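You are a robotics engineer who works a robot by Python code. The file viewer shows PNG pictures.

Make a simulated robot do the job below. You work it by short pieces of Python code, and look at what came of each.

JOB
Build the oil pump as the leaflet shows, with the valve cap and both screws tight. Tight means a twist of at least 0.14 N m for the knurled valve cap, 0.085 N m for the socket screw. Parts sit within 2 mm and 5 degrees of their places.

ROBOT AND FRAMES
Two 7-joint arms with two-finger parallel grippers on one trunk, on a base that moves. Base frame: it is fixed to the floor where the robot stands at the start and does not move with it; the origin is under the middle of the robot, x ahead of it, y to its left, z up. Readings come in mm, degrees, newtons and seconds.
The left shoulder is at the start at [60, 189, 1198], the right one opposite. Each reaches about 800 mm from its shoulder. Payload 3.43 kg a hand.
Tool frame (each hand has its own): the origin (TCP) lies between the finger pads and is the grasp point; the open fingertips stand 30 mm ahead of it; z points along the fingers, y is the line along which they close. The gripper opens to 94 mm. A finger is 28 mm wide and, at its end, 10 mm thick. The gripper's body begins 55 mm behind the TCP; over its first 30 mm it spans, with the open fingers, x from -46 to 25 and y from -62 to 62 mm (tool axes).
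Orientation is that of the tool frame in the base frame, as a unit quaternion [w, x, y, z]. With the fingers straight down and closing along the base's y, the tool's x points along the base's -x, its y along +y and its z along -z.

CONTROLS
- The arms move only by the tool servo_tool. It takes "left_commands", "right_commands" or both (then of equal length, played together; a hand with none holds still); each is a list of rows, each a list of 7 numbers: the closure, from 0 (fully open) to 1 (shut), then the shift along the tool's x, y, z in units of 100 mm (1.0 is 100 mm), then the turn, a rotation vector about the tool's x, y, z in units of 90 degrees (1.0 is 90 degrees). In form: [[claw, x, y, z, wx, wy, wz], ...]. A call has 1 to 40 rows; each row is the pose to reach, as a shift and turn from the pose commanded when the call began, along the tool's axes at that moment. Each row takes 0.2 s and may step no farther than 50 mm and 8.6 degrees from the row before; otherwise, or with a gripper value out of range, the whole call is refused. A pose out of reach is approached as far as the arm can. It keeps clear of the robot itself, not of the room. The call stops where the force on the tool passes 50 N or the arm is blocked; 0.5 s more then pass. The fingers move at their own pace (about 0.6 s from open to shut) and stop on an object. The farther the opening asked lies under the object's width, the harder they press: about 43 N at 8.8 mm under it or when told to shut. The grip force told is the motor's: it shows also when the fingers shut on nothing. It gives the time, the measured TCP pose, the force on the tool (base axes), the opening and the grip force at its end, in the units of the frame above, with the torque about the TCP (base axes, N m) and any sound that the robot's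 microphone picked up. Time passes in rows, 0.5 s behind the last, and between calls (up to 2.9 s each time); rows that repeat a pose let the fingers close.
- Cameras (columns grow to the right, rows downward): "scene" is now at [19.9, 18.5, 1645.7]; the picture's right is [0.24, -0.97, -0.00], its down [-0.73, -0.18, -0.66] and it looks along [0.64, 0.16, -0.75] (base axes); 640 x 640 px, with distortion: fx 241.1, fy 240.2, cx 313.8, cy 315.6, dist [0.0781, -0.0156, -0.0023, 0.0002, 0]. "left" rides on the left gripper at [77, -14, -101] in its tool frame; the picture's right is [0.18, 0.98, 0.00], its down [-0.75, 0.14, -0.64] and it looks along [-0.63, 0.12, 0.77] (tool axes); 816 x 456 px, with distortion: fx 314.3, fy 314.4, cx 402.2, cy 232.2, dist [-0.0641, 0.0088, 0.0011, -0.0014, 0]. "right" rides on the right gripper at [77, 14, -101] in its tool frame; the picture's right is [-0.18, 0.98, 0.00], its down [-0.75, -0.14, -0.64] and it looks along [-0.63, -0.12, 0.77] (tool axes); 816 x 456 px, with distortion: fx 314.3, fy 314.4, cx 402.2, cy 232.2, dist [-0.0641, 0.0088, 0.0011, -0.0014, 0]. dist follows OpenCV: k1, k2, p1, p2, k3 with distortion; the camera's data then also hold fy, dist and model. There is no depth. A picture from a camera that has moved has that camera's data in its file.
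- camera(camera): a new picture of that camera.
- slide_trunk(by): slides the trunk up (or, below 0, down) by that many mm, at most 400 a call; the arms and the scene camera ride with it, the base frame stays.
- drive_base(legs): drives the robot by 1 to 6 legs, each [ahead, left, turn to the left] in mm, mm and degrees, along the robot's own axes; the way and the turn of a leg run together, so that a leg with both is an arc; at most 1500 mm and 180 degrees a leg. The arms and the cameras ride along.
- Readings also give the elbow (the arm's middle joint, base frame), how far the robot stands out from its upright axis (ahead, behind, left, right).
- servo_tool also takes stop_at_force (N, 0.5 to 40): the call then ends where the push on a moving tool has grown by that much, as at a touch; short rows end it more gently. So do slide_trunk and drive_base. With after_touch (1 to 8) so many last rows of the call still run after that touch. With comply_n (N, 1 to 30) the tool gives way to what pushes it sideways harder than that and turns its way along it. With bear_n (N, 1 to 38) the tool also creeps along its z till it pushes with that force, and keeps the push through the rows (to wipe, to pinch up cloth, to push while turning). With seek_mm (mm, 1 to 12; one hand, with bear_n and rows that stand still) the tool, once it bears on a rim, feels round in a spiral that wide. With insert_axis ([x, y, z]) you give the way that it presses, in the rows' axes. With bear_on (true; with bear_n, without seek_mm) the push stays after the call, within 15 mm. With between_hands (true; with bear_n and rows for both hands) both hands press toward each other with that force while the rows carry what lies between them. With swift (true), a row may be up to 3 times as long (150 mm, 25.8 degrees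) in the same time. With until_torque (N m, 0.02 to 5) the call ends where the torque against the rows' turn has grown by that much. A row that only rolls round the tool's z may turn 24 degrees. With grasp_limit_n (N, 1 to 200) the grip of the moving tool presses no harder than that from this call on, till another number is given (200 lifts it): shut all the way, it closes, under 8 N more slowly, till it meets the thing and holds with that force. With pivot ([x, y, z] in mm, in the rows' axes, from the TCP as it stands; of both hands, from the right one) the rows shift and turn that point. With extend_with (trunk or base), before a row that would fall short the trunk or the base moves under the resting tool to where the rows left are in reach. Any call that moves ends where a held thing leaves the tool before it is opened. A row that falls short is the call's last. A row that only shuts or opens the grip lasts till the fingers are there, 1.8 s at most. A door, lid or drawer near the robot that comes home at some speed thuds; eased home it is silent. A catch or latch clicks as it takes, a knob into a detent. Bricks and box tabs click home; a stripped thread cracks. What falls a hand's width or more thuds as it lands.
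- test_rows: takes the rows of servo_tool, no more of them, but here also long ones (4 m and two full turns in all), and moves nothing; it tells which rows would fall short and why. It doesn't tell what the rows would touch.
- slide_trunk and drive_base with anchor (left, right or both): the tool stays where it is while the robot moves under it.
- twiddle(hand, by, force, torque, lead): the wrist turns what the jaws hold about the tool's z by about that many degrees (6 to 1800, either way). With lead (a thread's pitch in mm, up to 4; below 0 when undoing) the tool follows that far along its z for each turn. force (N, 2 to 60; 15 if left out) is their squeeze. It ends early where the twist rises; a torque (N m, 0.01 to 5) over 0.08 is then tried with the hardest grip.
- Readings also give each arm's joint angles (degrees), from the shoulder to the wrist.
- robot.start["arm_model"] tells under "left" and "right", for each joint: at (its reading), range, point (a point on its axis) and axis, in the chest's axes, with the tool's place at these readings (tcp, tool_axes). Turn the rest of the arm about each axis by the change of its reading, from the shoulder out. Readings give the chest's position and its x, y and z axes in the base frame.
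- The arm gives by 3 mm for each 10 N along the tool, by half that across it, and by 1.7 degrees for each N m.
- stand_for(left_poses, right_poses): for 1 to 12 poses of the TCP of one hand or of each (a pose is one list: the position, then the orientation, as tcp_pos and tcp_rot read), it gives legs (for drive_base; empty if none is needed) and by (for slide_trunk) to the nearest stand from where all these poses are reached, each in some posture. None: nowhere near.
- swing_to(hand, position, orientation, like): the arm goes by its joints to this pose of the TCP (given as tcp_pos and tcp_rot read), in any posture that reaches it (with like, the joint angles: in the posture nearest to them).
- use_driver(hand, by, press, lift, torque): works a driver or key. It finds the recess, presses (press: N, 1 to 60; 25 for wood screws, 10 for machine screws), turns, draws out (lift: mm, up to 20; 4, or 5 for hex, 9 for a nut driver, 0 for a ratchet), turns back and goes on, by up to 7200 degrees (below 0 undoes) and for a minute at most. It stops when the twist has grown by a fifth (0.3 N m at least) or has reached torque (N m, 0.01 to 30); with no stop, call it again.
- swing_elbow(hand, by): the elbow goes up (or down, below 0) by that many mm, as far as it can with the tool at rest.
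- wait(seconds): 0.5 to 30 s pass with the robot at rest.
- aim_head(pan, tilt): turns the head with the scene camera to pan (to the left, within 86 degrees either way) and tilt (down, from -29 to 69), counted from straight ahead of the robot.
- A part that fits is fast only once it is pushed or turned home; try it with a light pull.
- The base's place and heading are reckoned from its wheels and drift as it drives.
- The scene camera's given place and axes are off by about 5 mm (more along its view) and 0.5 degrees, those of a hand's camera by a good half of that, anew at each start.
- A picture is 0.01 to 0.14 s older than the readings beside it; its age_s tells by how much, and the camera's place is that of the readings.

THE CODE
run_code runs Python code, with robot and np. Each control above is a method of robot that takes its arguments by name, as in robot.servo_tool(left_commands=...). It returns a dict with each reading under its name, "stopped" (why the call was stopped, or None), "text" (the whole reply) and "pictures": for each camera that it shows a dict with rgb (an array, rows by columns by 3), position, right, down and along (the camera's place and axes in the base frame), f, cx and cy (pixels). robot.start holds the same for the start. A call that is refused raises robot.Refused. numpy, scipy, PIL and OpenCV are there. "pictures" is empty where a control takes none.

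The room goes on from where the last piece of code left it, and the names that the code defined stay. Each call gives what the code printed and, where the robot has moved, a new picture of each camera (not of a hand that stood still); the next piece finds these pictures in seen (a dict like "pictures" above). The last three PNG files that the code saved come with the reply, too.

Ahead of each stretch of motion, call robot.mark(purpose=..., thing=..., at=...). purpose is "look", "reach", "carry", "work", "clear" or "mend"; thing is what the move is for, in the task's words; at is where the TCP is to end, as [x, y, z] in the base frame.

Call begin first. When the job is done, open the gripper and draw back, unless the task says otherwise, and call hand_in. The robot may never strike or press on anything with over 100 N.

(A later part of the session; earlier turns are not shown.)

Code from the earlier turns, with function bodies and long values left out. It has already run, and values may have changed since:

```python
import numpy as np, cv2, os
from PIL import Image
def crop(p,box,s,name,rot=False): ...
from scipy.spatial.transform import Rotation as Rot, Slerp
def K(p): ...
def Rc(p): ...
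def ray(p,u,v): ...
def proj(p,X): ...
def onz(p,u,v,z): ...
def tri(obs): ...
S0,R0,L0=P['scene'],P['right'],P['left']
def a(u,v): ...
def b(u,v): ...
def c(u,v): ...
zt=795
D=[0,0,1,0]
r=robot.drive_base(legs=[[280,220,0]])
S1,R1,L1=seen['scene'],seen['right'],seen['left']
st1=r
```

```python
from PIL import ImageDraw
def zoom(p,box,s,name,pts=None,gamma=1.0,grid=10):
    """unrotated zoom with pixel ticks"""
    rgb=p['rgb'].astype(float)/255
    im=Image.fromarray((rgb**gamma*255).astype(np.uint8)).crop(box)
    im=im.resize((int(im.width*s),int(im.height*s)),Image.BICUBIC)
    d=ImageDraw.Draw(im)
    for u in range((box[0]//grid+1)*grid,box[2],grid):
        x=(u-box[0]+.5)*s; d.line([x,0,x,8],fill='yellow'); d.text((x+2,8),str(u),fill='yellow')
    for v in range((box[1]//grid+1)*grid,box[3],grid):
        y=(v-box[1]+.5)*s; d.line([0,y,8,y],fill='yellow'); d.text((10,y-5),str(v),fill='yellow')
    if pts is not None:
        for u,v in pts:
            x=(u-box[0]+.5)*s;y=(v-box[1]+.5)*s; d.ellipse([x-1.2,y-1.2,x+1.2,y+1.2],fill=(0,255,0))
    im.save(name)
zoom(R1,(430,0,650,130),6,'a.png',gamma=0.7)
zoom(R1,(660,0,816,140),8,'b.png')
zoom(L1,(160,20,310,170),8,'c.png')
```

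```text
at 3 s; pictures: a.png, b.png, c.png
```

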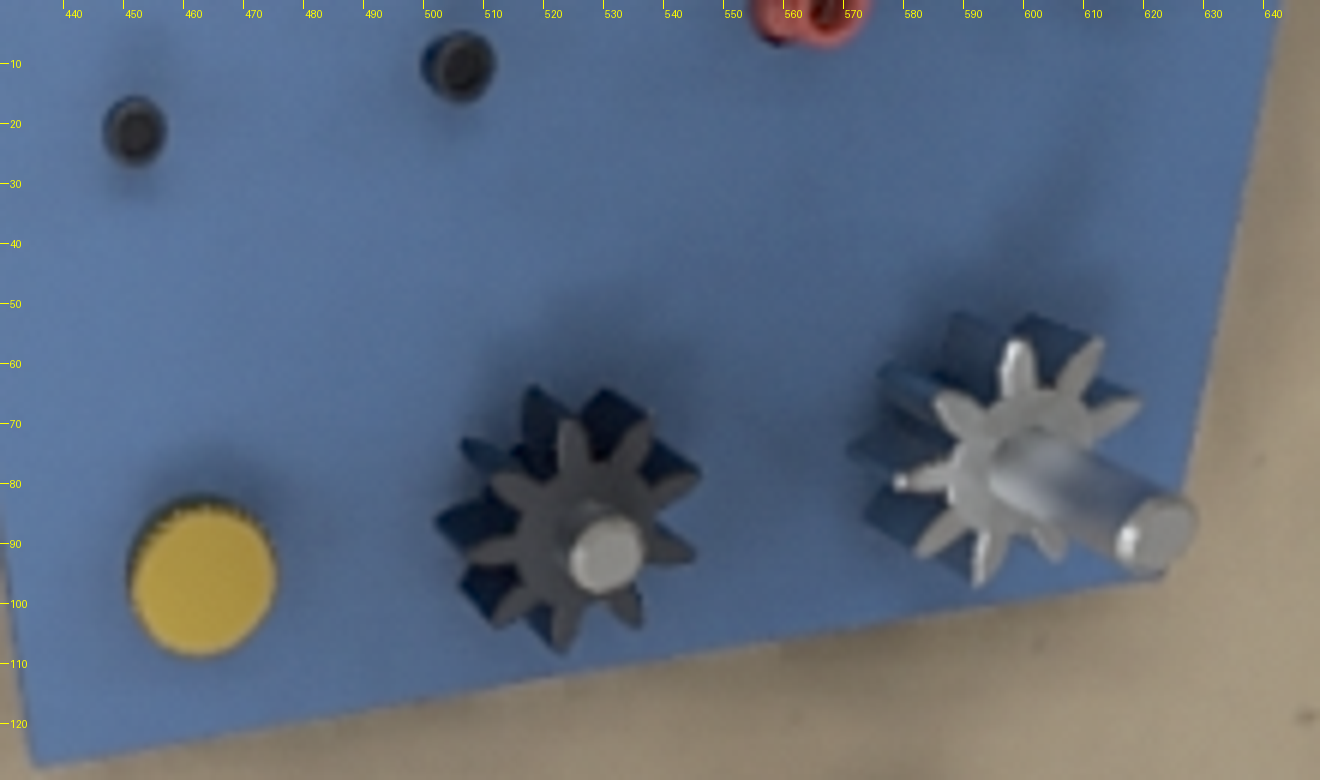

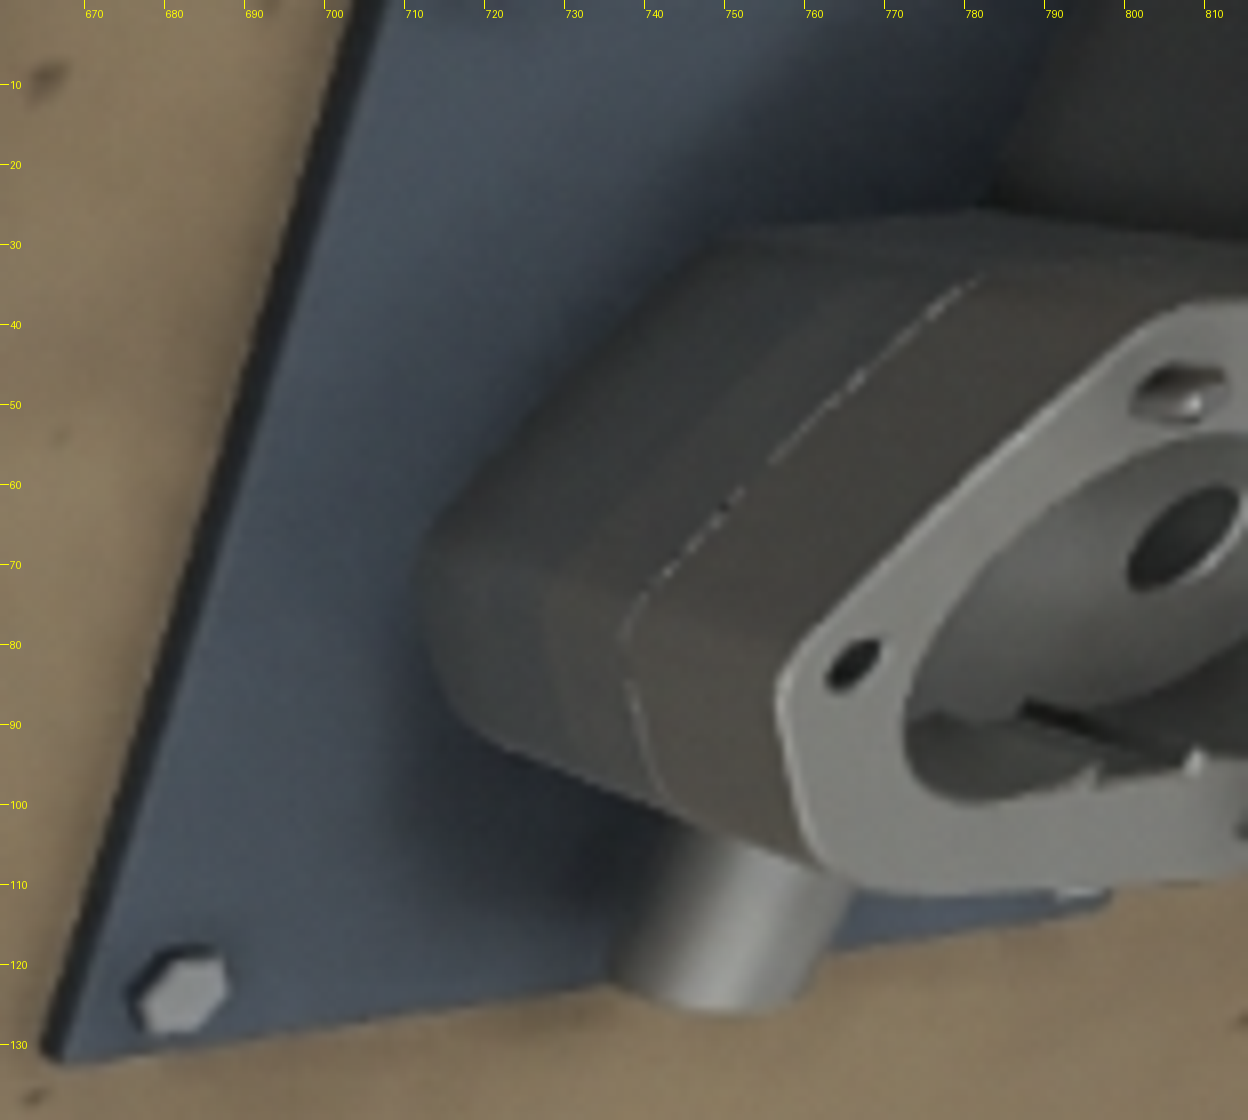

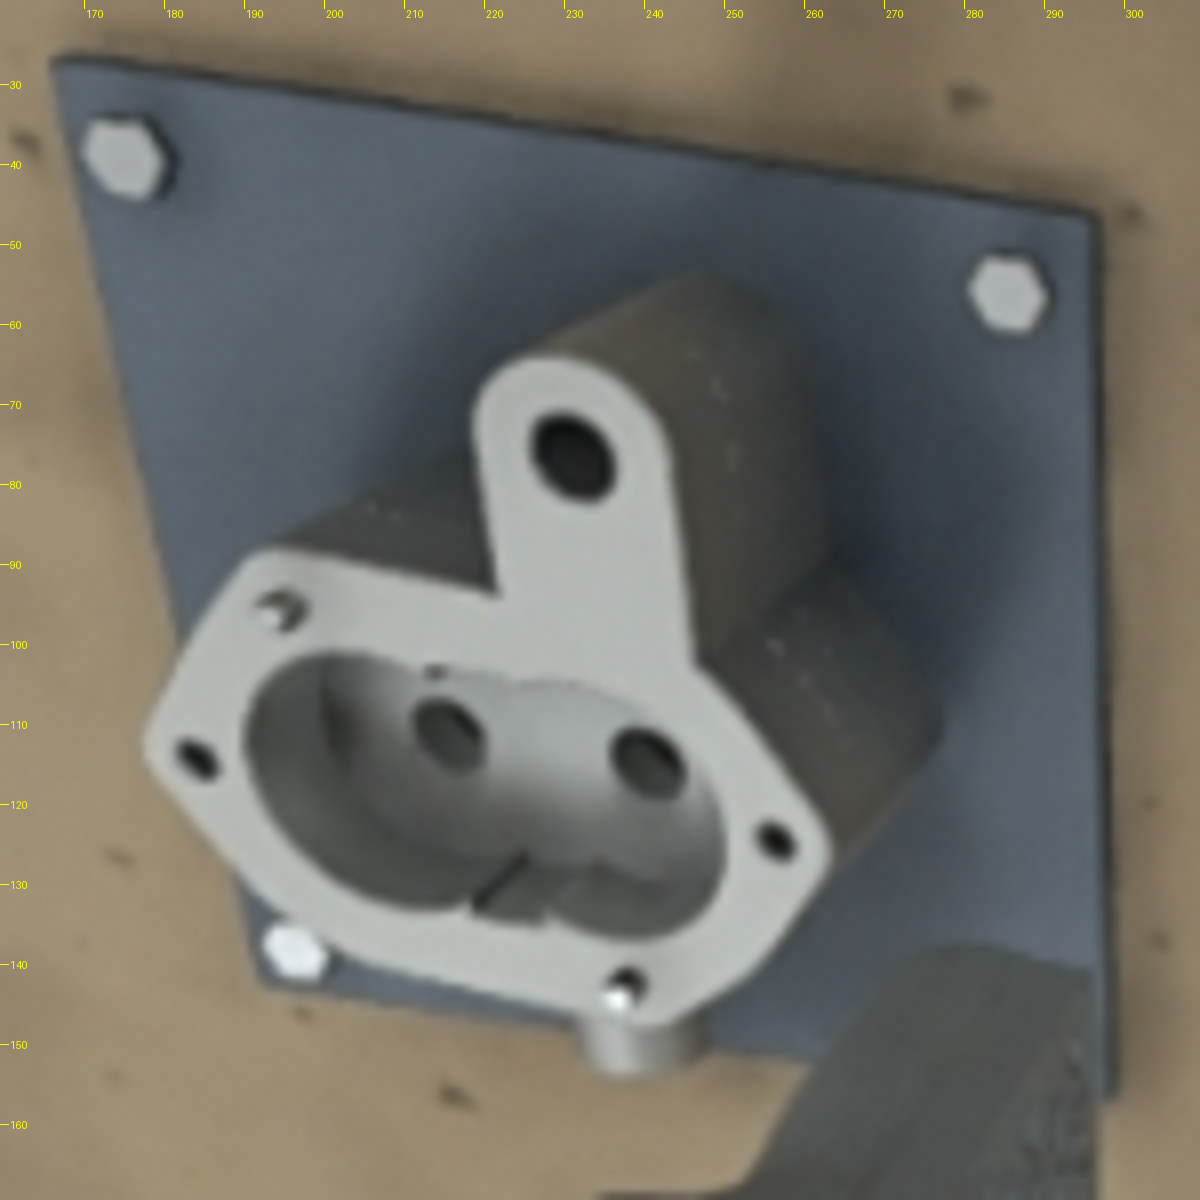

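```python
def Z(p,box,s):
    return lambda x,y:(p,box[0]+x/s-.5,box[1]+y/s-.5)
ra=Z(R1,(430,0),6); rb=Z(R1,(660,0),8); lc=Z(L1,(160,20),8)
def l2(u,v): return (L1,310-(u+.5)/4-.5,220-(v+.5)/4-.5)
def l3(u,v): return (L1,460-(u+.5)/6-.5,310-(v+.5)/6-.5)
F={}
for n,o in dict(holeR=[rb(853,665),lc(198,760)],boreR=[rb(1184,538),lc(449,735)],boltFR=[rb(184,995),lc(296,951)],dowelN=[rb(1190,398),lc(272,615)],
   shaft=[ra(1157,536),l2(1060,543)],idler=[ra(606,555),l2(1211,601)]).items():
    F[n]=tri(o)[0];print(n,*tri(o))
zt=F['holeR'][2]
for n,o in dict(holeL=lc(776,841),valve=lc(573,457),dN=lc(288,609),dF=lc(629,985)).items(): print(n,onz(*o,zt))
print('boreL',onz(*lc(649,764),F['boreR'][2]))
for n,o in dict(h1=l3(209,564),h2=l3(209,833),d1=l3(305,631),d2=l3(111,772),idl=l3(210,741)).items(): print(n,onz(*o,803))
for z in (815,820,825): print('boss',onz(*l3(206,612),z))
print(open('now.json').read()[:1500]); print(os.listdir('pics'))
```

```text
holeR [703.5  205.06 871.73] [0.5, 0.5]
boreR [695.5  245.55 866.74] [1.0, 1.0]
boltFR [764.74 180.52 816.27] [0.2, 0.2]
dowelN [675.7  225.48 876.25] [0.8, 0.8]
shaft [680.44  47.64 890.51] [1.1, 1.1]
idler [679.88 -25.62 861.49] [0.9, 0.9]
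holeL [702.31 300.6  871.73]
valve [644.77 275.19 871.73]
dN [675.19 225.78 871.73]
dF [732.79 272.25 871.73]
boreL [694.34 278.65 866.74]
h1 [860.41 569.38 803.  ]
h2 [767.53 548.47 803.  ]
d1 [840.63 534.76 803.  ]
d2 [781.85 580.85 803.  ]
idl [797.22 554.83 803.  ]
boss [834.04 563.67 815.  ]
boss [830.64 562.61 820.  ]
boss [827.24 561.54 825.  ]
{"scene": "pics/005_scene", "right": "pics/005_right", "left": "pics/005_left"}
['001_scene.png', '001_right.png', '005_right.png', '000_scene.png', '000_left.json', '003_right.png', '001_right.json', '000_left.png', '003_left.json', '005_right.json', '000_scene.json', '005_scene.png', '005_scene.json', '003_scene.json', '003_scene.png', '000_right.png', '001_left.png', '001_left.json', '005_left.json', '005_left.png', '003_right.json', '003_left.png', '001_scene.json', '000_right.json']
at 3 s; pictures: none, as the robot has not moved
```

```python
print(tri([rb(1184,538),lc(649,764)]))
print(open('pics/005_right.json').read())
zoom(R0,(230,165,350,315),8,'a.png',gamma=0.7)
zoom(R0,(485,130,625,280),8,'b.png',gamma=0.7)
def pose(r,h):
    q=r[h+'_tcp_rot']; return np.array(r[h+'_tcp_pos'],float),Rot.from_quat([q[1],q[2],q[3],q[0]]).as_matrix()
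for st,p,h in ((robot.start,R0,'right'),(st1,R1,'right'),(robot.start,L0,'left'),(st1,L1,'left')):
    t,R=pose(st,h); print(h,R.T@(p['position']-t),np.round((R.T@Rc(p)).T,4).tolist())
rr=robot.camera(camera='right'); print(rr.keys(), rr['text'])
```

```text
(array([703.6 , 269.61, 846.94]), [0.7, 0.7])
{"position": [572.7, -132.2, 1179.6], "right": [0.1906, 0.9817, -0.0008], "down": [0.7552, -0.1461, 0.639], "along": [0.6272, -0.1224, -0.7692], "f": 314.3, "cx": 402.2, "cy": 232.2, "fy": 314.4, "dist": [-0.0641, 0.0088, 0.0011, -0.0014, 0], "model": "radial", "age_s": 0.074}
right [  78.9    13.3  -101.34] [[-0.1854, 0.9827, 0.0011], [-0.7537, -0.1415, -0.6418], [-0.6305, -0.1198, 0.7669]]
right [  76.96   13.99 -101.89] [[-0.1867, 0.9824, 0.0], [-0.7532, -0.1431, -0.642], [-0.6307, -0.1199, 0.7667]]
left [  78.   -14.4 -102.1] [[0.1848, 0.9828, -0.0004], [-0.7538, 0.1414, -0.6417], [-0.6306, 0.1189, 0.7669]]
left [  77.92  -14.06 -101.32] [[0.1822, 0.9833, 0.0024], [-0.7532, 0.1411, -0.6424], [-0.632, 0.1153, 0.7663]]
dict_keys(['stopped', 'text', 'taken', 'pictures']) taken
at 3 s; pictures: a.png, b.png
```

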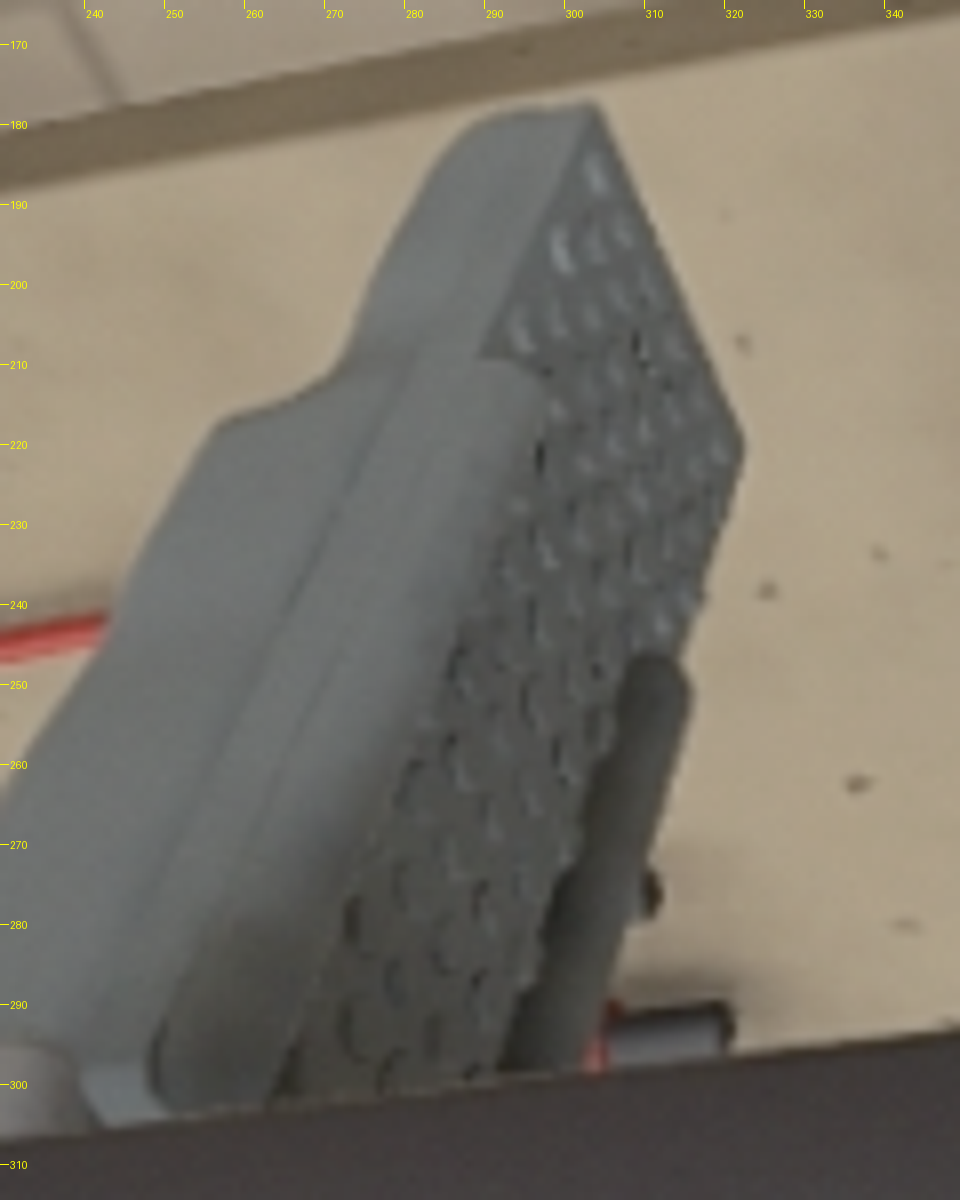

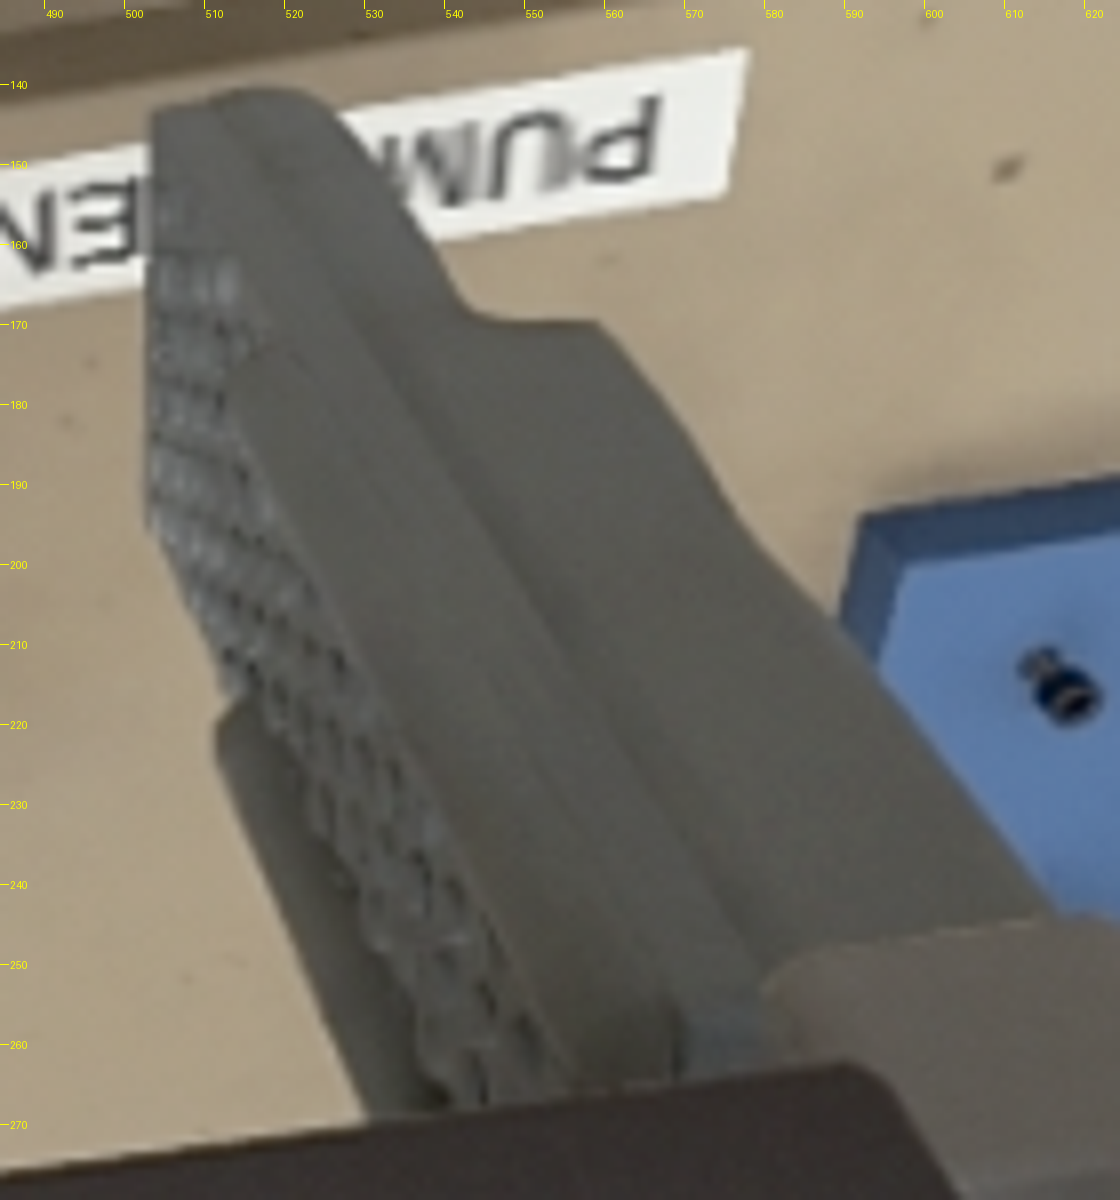

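```python
def orth(R):
    U,_,Vt=np.linalg.svd(R); return U@Vt
MN={'right':(np.array([77.4,14.,-101.3]),orth(np.array([[-0.1848,0.9828,0],[-0.7535,-0.1417,-0.642],[-0.631,-0.1186,0.7667]]).T)),
    'left':(np.array([77.4,-14.,-101.3]),orth(np.array([[0.1848,0.9828,0],[-0.7535,0.1417,-0.642],[-0.631,0.1186,0.7667]]).T))}
def withpose(p,t,R):
    q=dict(p); q['position']=np.array(t,float); q['right'],q['down'],q['along']=R.T; return q
def plane(p,u,v,ax,val):
    o,d=ray(p,u,v); return o+d*(val-o[ax])/d[ax]
T=withpose(R0,*MN['right'])
fa=Z(T,(230,165),8); fb=Z(T,(485,130),8)
for xy in [(595,100),(746,435),(480,358),(640,652),(535,985)]: print(plane(*fa(*xy),1,-47))
for xy in [(152,107),(143,522),(235,700)]: print(plane(*fb(*xy),1,47))
print('ridge',plane(*fa(692,690),0,-12),plane(*fb(215,735),0,-12),plane(*fa(540,385),0,10))
print('outer',plane(*fa(340,365),0,14),plane(*fa(220,425),0,14),plane(*fa(460,135),0,14))
zoom(R1,(230,165,350,315),8,'a.png',gamma=0.7,pts=proj(T,[[14,-47,30],[-14,-47,30]]))
zoom(L1,(475,165,575,285),8,'b.png',gamma=0.7,pts=proj(withpose(L0,*MN['left']),[[14,47,30],[-14,47,30]]))
zoom(L0,(220,125,320,245),8,'c.png',gamma=0.7,pts=proj(withpose(L0,*MN['left']),[[14,-47,30],[-14,-47,30]]))
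```

```text
[ 10.94 -47.    31.9 ]
[-15.66 -47.    32.57]
[ 10.4  -47.     5.92]
[-11.96 -47.     6.99]
[-12.36 -47.   -17.84]
[13.14 47.   27.66]
[-14.85  47.    28.51]
[-13.03  47.     7.99]
ridge [-12.   -42.89   2.99] [-12.    44.84   4.07] [ 10.   -42.97   3.02]
outer [ 14.   -51.88   1.7 ] [ 14.   -57.17  -2.03] [ 14.   -52.2   24.43]
at 3 s; pictures: a.png, b.png, c.png
```

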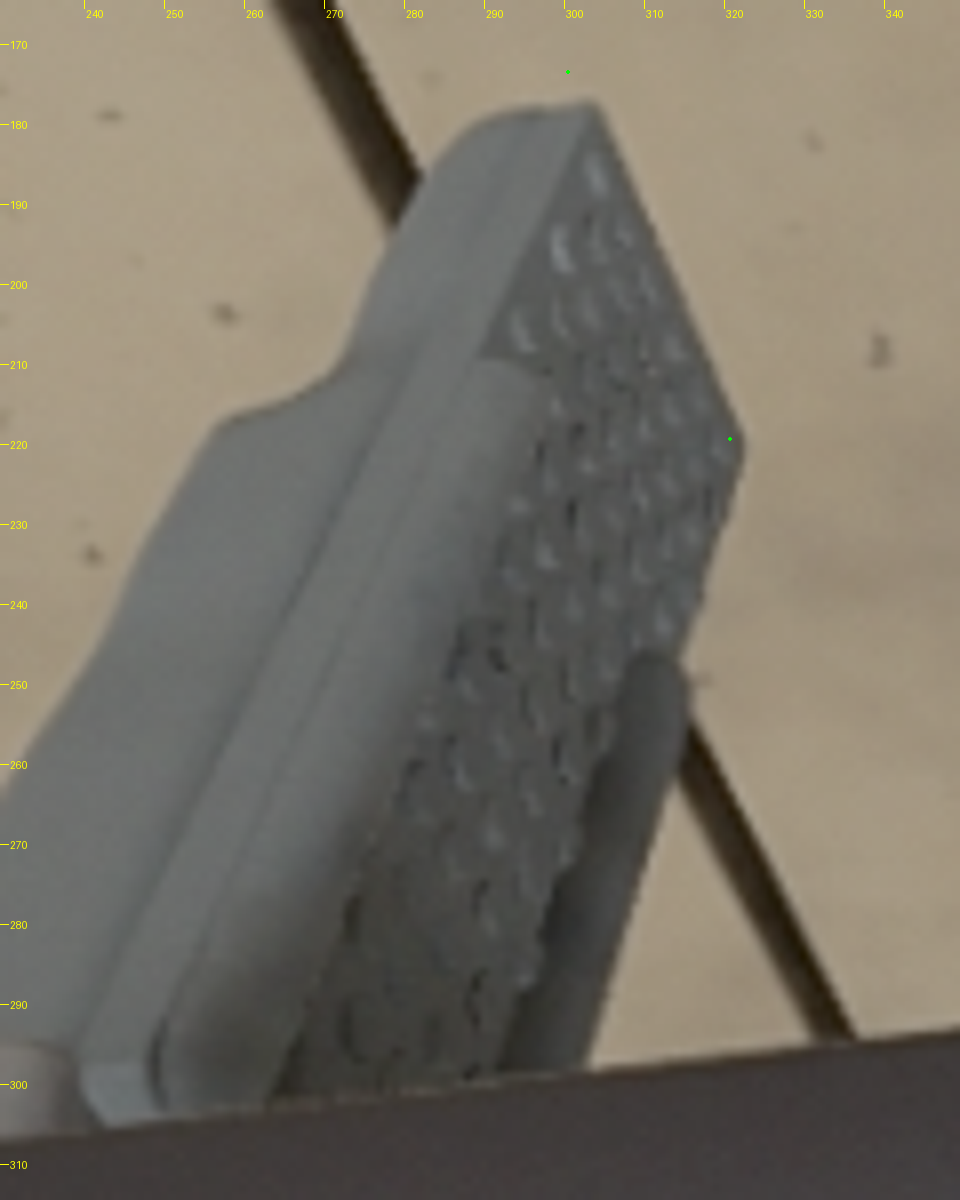

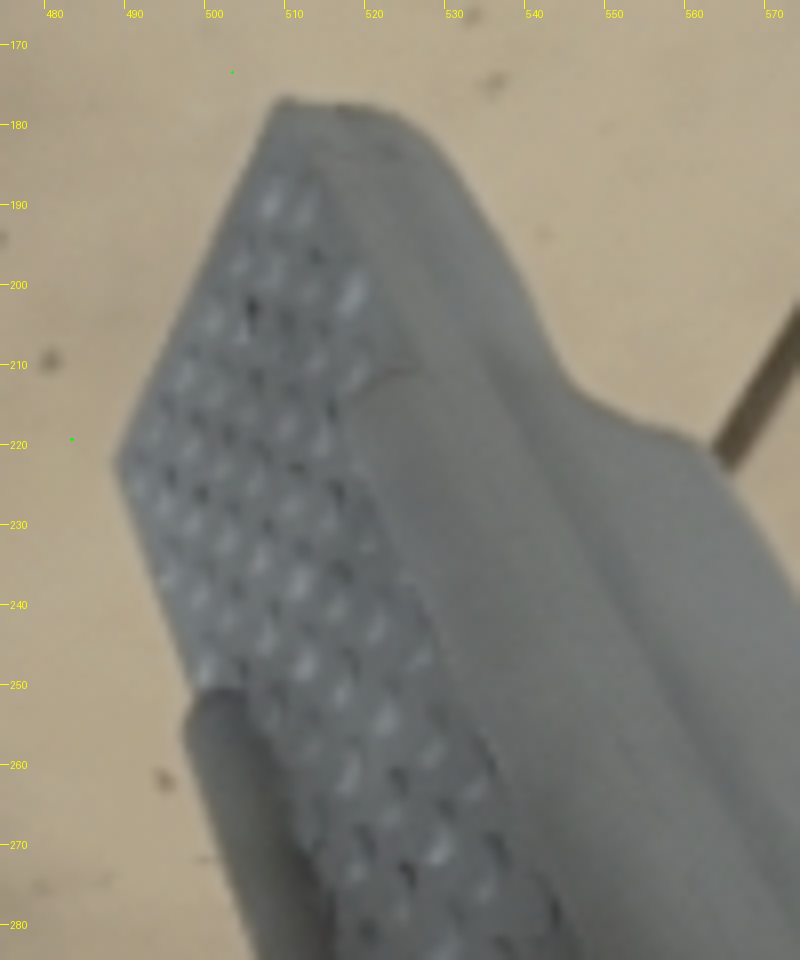

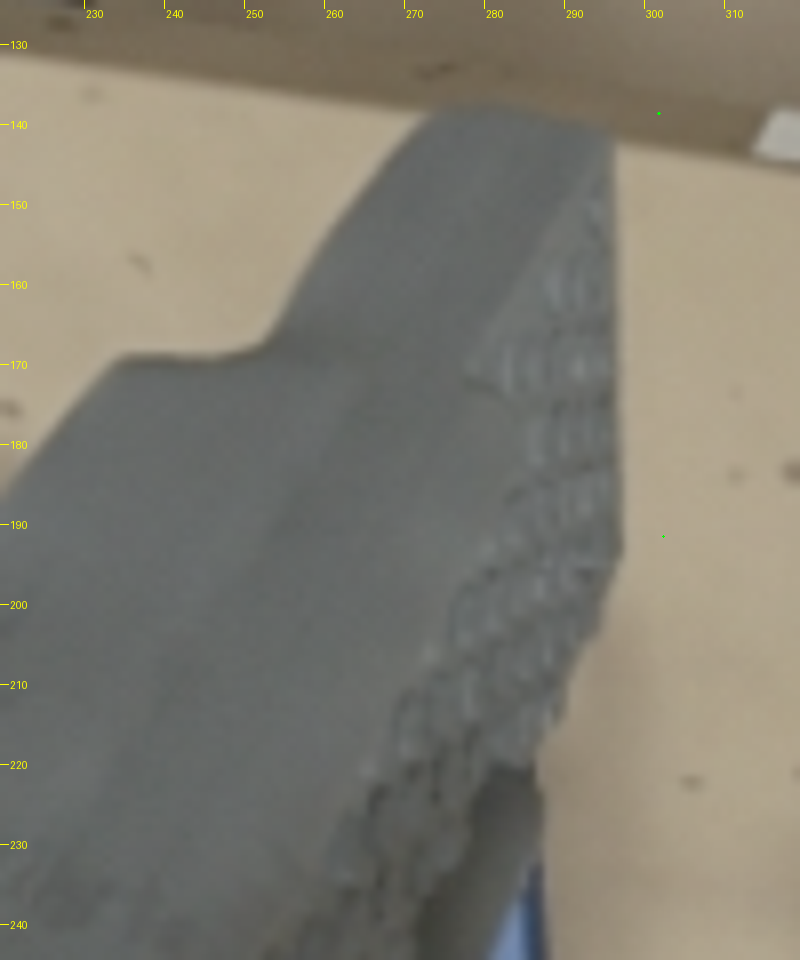

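```python
RD=np.diag([-1.,1,-1])
def Ry(deg): return Rot.from_euler('z',deg,degrees=True).as_matrix()@RD
def yawof(R): 
    M=R@RD.T; return np.degrees(np.arctan2(M[1,0],M[0,0]))
cmd={'right':[np.array([649.5,-146.3,1077.9]),Ry(-0.25)],'left':[np.array([595.5,478.7,1178.2]),Ry(-0.25)]}
claw={'right':0.,'left':0.}
last={'r':st1}
views=[]
def addview(h,p,st,tag):
    t,R=pose(st,h); v=dict(h=h,p=p,t=t,R=R,w=st[h+'_grip_width'],cmd=[cmd[h][0].copy(),cmd[h][1].copy()],tag=tag,st={k:x for k,x in st.items() if k not in('pictures','text')},i=len(views)); views.append(v); return v
addview('right',R1,st1,'R1'); addview('left',L1,st1,'L1')
def snap(h,tag=''):
    p=robot.camera(camera=h)['pictures'][h]; return addview(h,p,last['r'],tag)
def cl(w): return float(np.clip(1-w/94.,0,1))
def torows(h,poses,claws):
    t0,R0_=cmd[h]; rows=[]
    for (t,R),c_ in zip(poses,claws):
        rows.append([float(c_)]+list(map(float,R0_.T@(np.array(t)-t0)/100))+list(map(float,Rot.from_matrix(R0_.T@R).as_rotvec(degrees=True)/90)))
    return rows
def path(h,pts,R1_=None,step=30,astep=6,rnd=25,nmin=2):
    """polyline with rounded corners, eased at both ends"""
    t0,Ra=cmd[h]; R1_=Ra if R1_ is None else R1_
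    P_=[t0]+[np.array(x,float) for x in pts]; Q=[P_[0]]
    for i in range(1,len(P_)-1):
        d0=P_[i]-P_[i-1];d1=P_[i+1]-P_[i];n0=np.linalg.norm(d0);n1=np.linalg.norm(d1)
        A=P_[i]-d0/n0*min(rnd,n0/2);B=P_[i]+d1/n1*min(rnd,n1/2)
        for s in np.linspace(0,1,9): Q.append((1-s)**2*A+2*s*(1-s)*P_[i]+s*s*B)
    Q.append(P_[-1]);Q=np.array(Q);Ls=np.r_[0,np.cumsum(np.linalg.norm(np.diff(Q,axis=0),axis=1)+1e-9)]
    rv=Rot.from_matrix(Ra.T@R1_).as_rotvec(); ang=np.degrees(np.linalg.norm(rv))
    n=int(max(nmin,np.ceil(Ls[-1]/step*1.3),np.ceil(ang/astep*1.3)))
    u=np.arange(1,n+1)/n; s=0.4*u+0.6*(3*u*u-2*u**3)
    return [(np.array([np.interp(x*Ls[-1],Ls,Q[:,k]) for k in range(3)]),Ra@Rot.from_rotvec(rv*x).as_matrix()) for x in s]
def show(r,h):
    t,R=pose(r,h); e=Rot.from_matrix(R@cmd[h][1].T).as_rotvec(degrees=True)
    print(f"t={r['time']} {h} pos",t,'d',t-cmd[h][0],'drot',e,'yaw %.1f'%yawof(R),'F',r[h+'_ft_force'],'M',r[h+'_moment'],'w',r[h+'_grip_width'],'gf',r[h+'_grip_force'],'stop:',r['stopped'])
    known=('time','left_','right_','trunk','robot x','stands','chest','head')
    for ln in r['text'].split('\n'):
        if not ln.startswith(known): print('   >',ln)
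def run(h,poses,claws,**kw):
    r=robot.servo_tool(**{h+'_commands':torows(h,poses,claws)},**kw); last['r']=r
    cmd[h]=[np.array(poses[-1][0],float),poses[-1][1]]; claw[h]=claws[-1]; show(r,h); return r
def go(h,pts,yaw=None,w=None,R=None,step=30,astep=6,rnd=25,nmin=2,**kw):
    if np.ndim(pts)==1: pts=[pts]
    ps=path(h,pts,R if R is not None else (None if yaw is None else Ry(yaw)),step,astep,rnd,nmin)
    c1=claw[h] if w is None else cl(w)
    return run(h,ps,[c1]*len(ps),**kw)
robot.mark(purpose="reach",thing="idler gear",at=[680,-25,881])
r=go('right',[650,-70,1015],yaw=0,w=60); snap('right','in1')
r=go('right',[668,-32,955],yaw=0,w=34); snap('right','in2')
print(r['text'],r['pictures'].keys())
Image.fromarray(views[2]['p']['rgb']).save('a.png')
```

```text
t=4.9 right pos [ 648.6  -71.  1014.7] d [-1.4 -1.  -0.3] drot [-0.    0.23 -0.23] yaw -0.2 F [-0.1, -0.7, 0.4] M [-0.03, 0.04, 0.02] w 60.1 gf 0.1 stop: None
   > right joints allow a turn about the tool's z of: [190.0, -150.0]
t=6.0 right pos [666.4 -31.  955. ] d [-1.6  1.   0. ] drot [-0.11  0.46 -0.23] yaw -0.2 F [0.0, -0.2, -0.6] M [-0.03, -0.02, -0.01] w 34.2 gf 0.1 stop: None
   > right joints allow a turn about the tool's z of: [180.0, -160.0]
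time: 6.0
left_tcp_pos: [595.1, 478.4, 1178.0]
left_tcp_rot: [-0.001, 0.003, 1.0, 0.001]
left_ft_force: [0.1, -0.6, -0.5]
left_moment: [-0.02, 0.01, -0.01]
left_grip_width: 94.0
left_grip_force: 0.1
left_joint angles: [16.6, -6.0, 9.3, 122.1, -0.1, 54.6, -16.6]
left_elbow: [363.6, 411.4, 1511.5]
right_tcp_pos: [666.4, -31.0, 955.0]
right_tcp_rot: [-0.004, 0.002, 1.0, -0.001]
right_ft_force: [0.0, -0.2, -0.6]
right_moment: [-0.03, -0.02, -0.01]
right_grip_width: 34.2
right_grip_force: 0.1
right_joint angles: [9.6, 28.6, 22.8, 110.9, -0.3, 17.9, -9.3]
right_elbow: [552.6, -12.1, 1406.1]
right joints allow a turn about the tool's z of: [180.0, -160.0]
trunk travel left (down, up): [-770.0, 220.0]
robot x, y, heading: [273.7, 217.4, -0.2]
stands out: [439.0, 243.0, 328.0, 293.0]
chest position: [277.8, 214.3, 1196.5]
chest axes: [[1.0, -0.0061, -0.0013], [0.0061, 1.0, -0.0001], [0.0013, 0.0001, 1.0]]
head pan, tilt: [13.7, 48.5] dict_keys([])
at 6 s; pictures: scene, right, a.png
```

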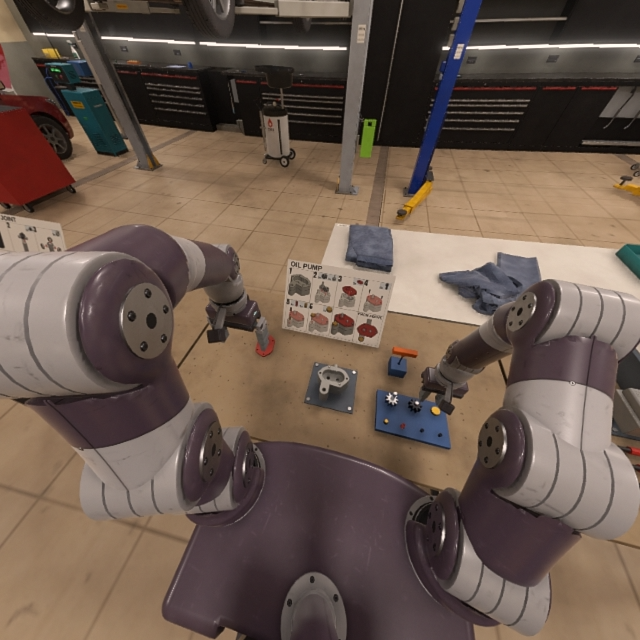

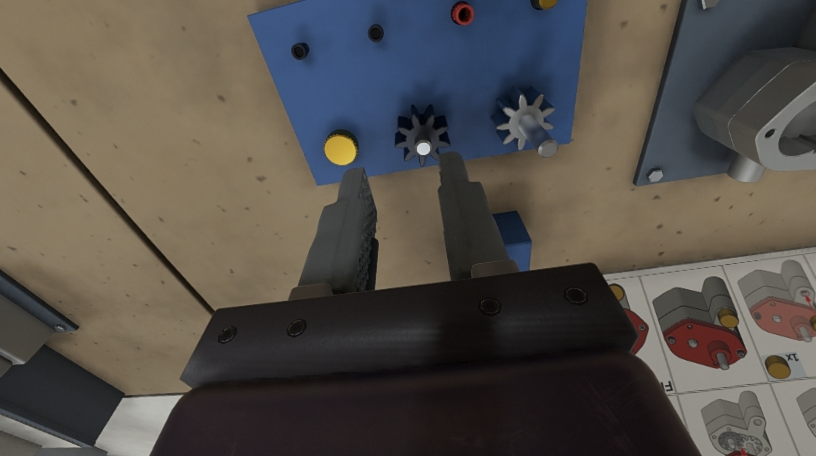

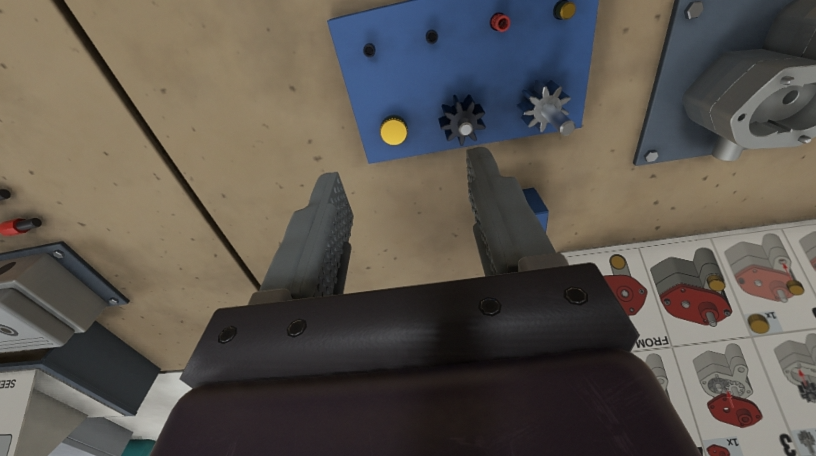

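```python
from scipy import ndimage as ndi
from scipy.optimize import least_squares
from scipy.spatial import cKDTree
def pj(t,R,X,p=R0):
    c=(np.atleast_2d(X)-t)@R; x=c[:,0]/c[:,2]; y=c[:,1]/c[:,2]; k1,k2,p1,p2,_=p['dist']; r2=x*x+y*y; f=1+k1*r2+k2*r2*r2
    return np.c_[p['f']*(x*f+2*p1*x*y+p2*(r2+2*x*x))+p['cx'],p['fy']*(y*f+p1*(r2+2*y*y)+2*p2*x*y)+p['cy']]
def cam(v): return v.get('fit',v['p'])
def ortho(p,z,box,res):
    x0,x1,y0,y1=box; xs=np.arange(x1,x0,-res); ys=np.arange(y1,y0,-res); X,Y=np.meshgrid(xs,ys,indexing='ij')
    W=np.c_[X.ravel(),Y.ravel(),np.full(X.size,float(z))]; uv=pj(np.array(p['position']),Rc(p),W,p)
    c_=(W-p['position'])@Rc(p); uv[(c_[:,2]<=1)|(np.hypot(c_[:,0],c_[:,1])>2.2*c_[:,2])]=-100
    uv=uv.reshape(*X.shape,2).astype(np.float32)
    return cv2.remap(p['rgb'],uv[...,0],uv[...,1],cv2.INTER_CUBIC),X,Y
def speckles(p):
    im=p['rgb'].astype(np.float32); g=np.log(im.mean(2)+3)
    sm=cv2.GaussianBlur(im,(0,0),1.0); r_,g_,b_=sm[...,0],sm[...,1],sm[...,2]
    m=(r_/(b_+1)>1.2)&(r_/(b_+1)<1.75)&(r_/(g_+1)>1.04)&(r_/(g_+1)<1.3)&(g_>55)
    m=ndi.binary_closing(m,iterations=2); m=ndi.binary_erosion(m,iterations=7)
    d=cv2.GaussianBlur(g,(0,0),4.0)-cv2.GaussianBlur(g,(0,0),1.5)
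    pk=(d==ndi.maximum_filter(d,9))&(d>0.03)&m; out=[]
    for y,x in zip(*np.nonzero(pk)):
        w=d[y-7:y+8,x-7:x+8]; 
        if w.shape!=(15,15): continue
        lab,_=ndi.label(w>0.35*d[y,x]); mm=lab==lab[7,7]
        if mm[0].any() or mm[-1].any() or mm[:,0].any() or mm[:,-1].any(): continue
        cy,cx=ndi.center_of_mass((w-0.35*d[y,x])*mm); out.append((x-7+cx,y-7+cy,d[y,x]))
    return np.array(out).reshape(-1,3)
ims=[]
for v in views:
    v['sp']=speckles(v['p']); print(v['tag'],len(v['sp']))
    o,X,Y=ortho(v['p'],805,(560,960,-380,420),0.8); o=o.copy()
    for u,w,_ in v['sp']:
        q=onz(v['p'],u,w,805); cv2.circle(o,(int((420-q[1])/.8),int((960-q[0])/.8)),8,(0,255,0),1)
    ims.append(o)
Image.fromarray(np.vstack([np.hstack(ims[:2]),np.hstack(ims[2:])])).save('a.png')
zoom(views[2]['p'],(350,0,600,170),6,'b.png',gamma=0.7)
zoom(views[3]['p'],(280,0,580,190),5,'c.png',gamma=0.7)
```

```text
R1 53
L1 68
in1 51
in2 52
at 6 s; pictures: a.png, b.png, c.png
```

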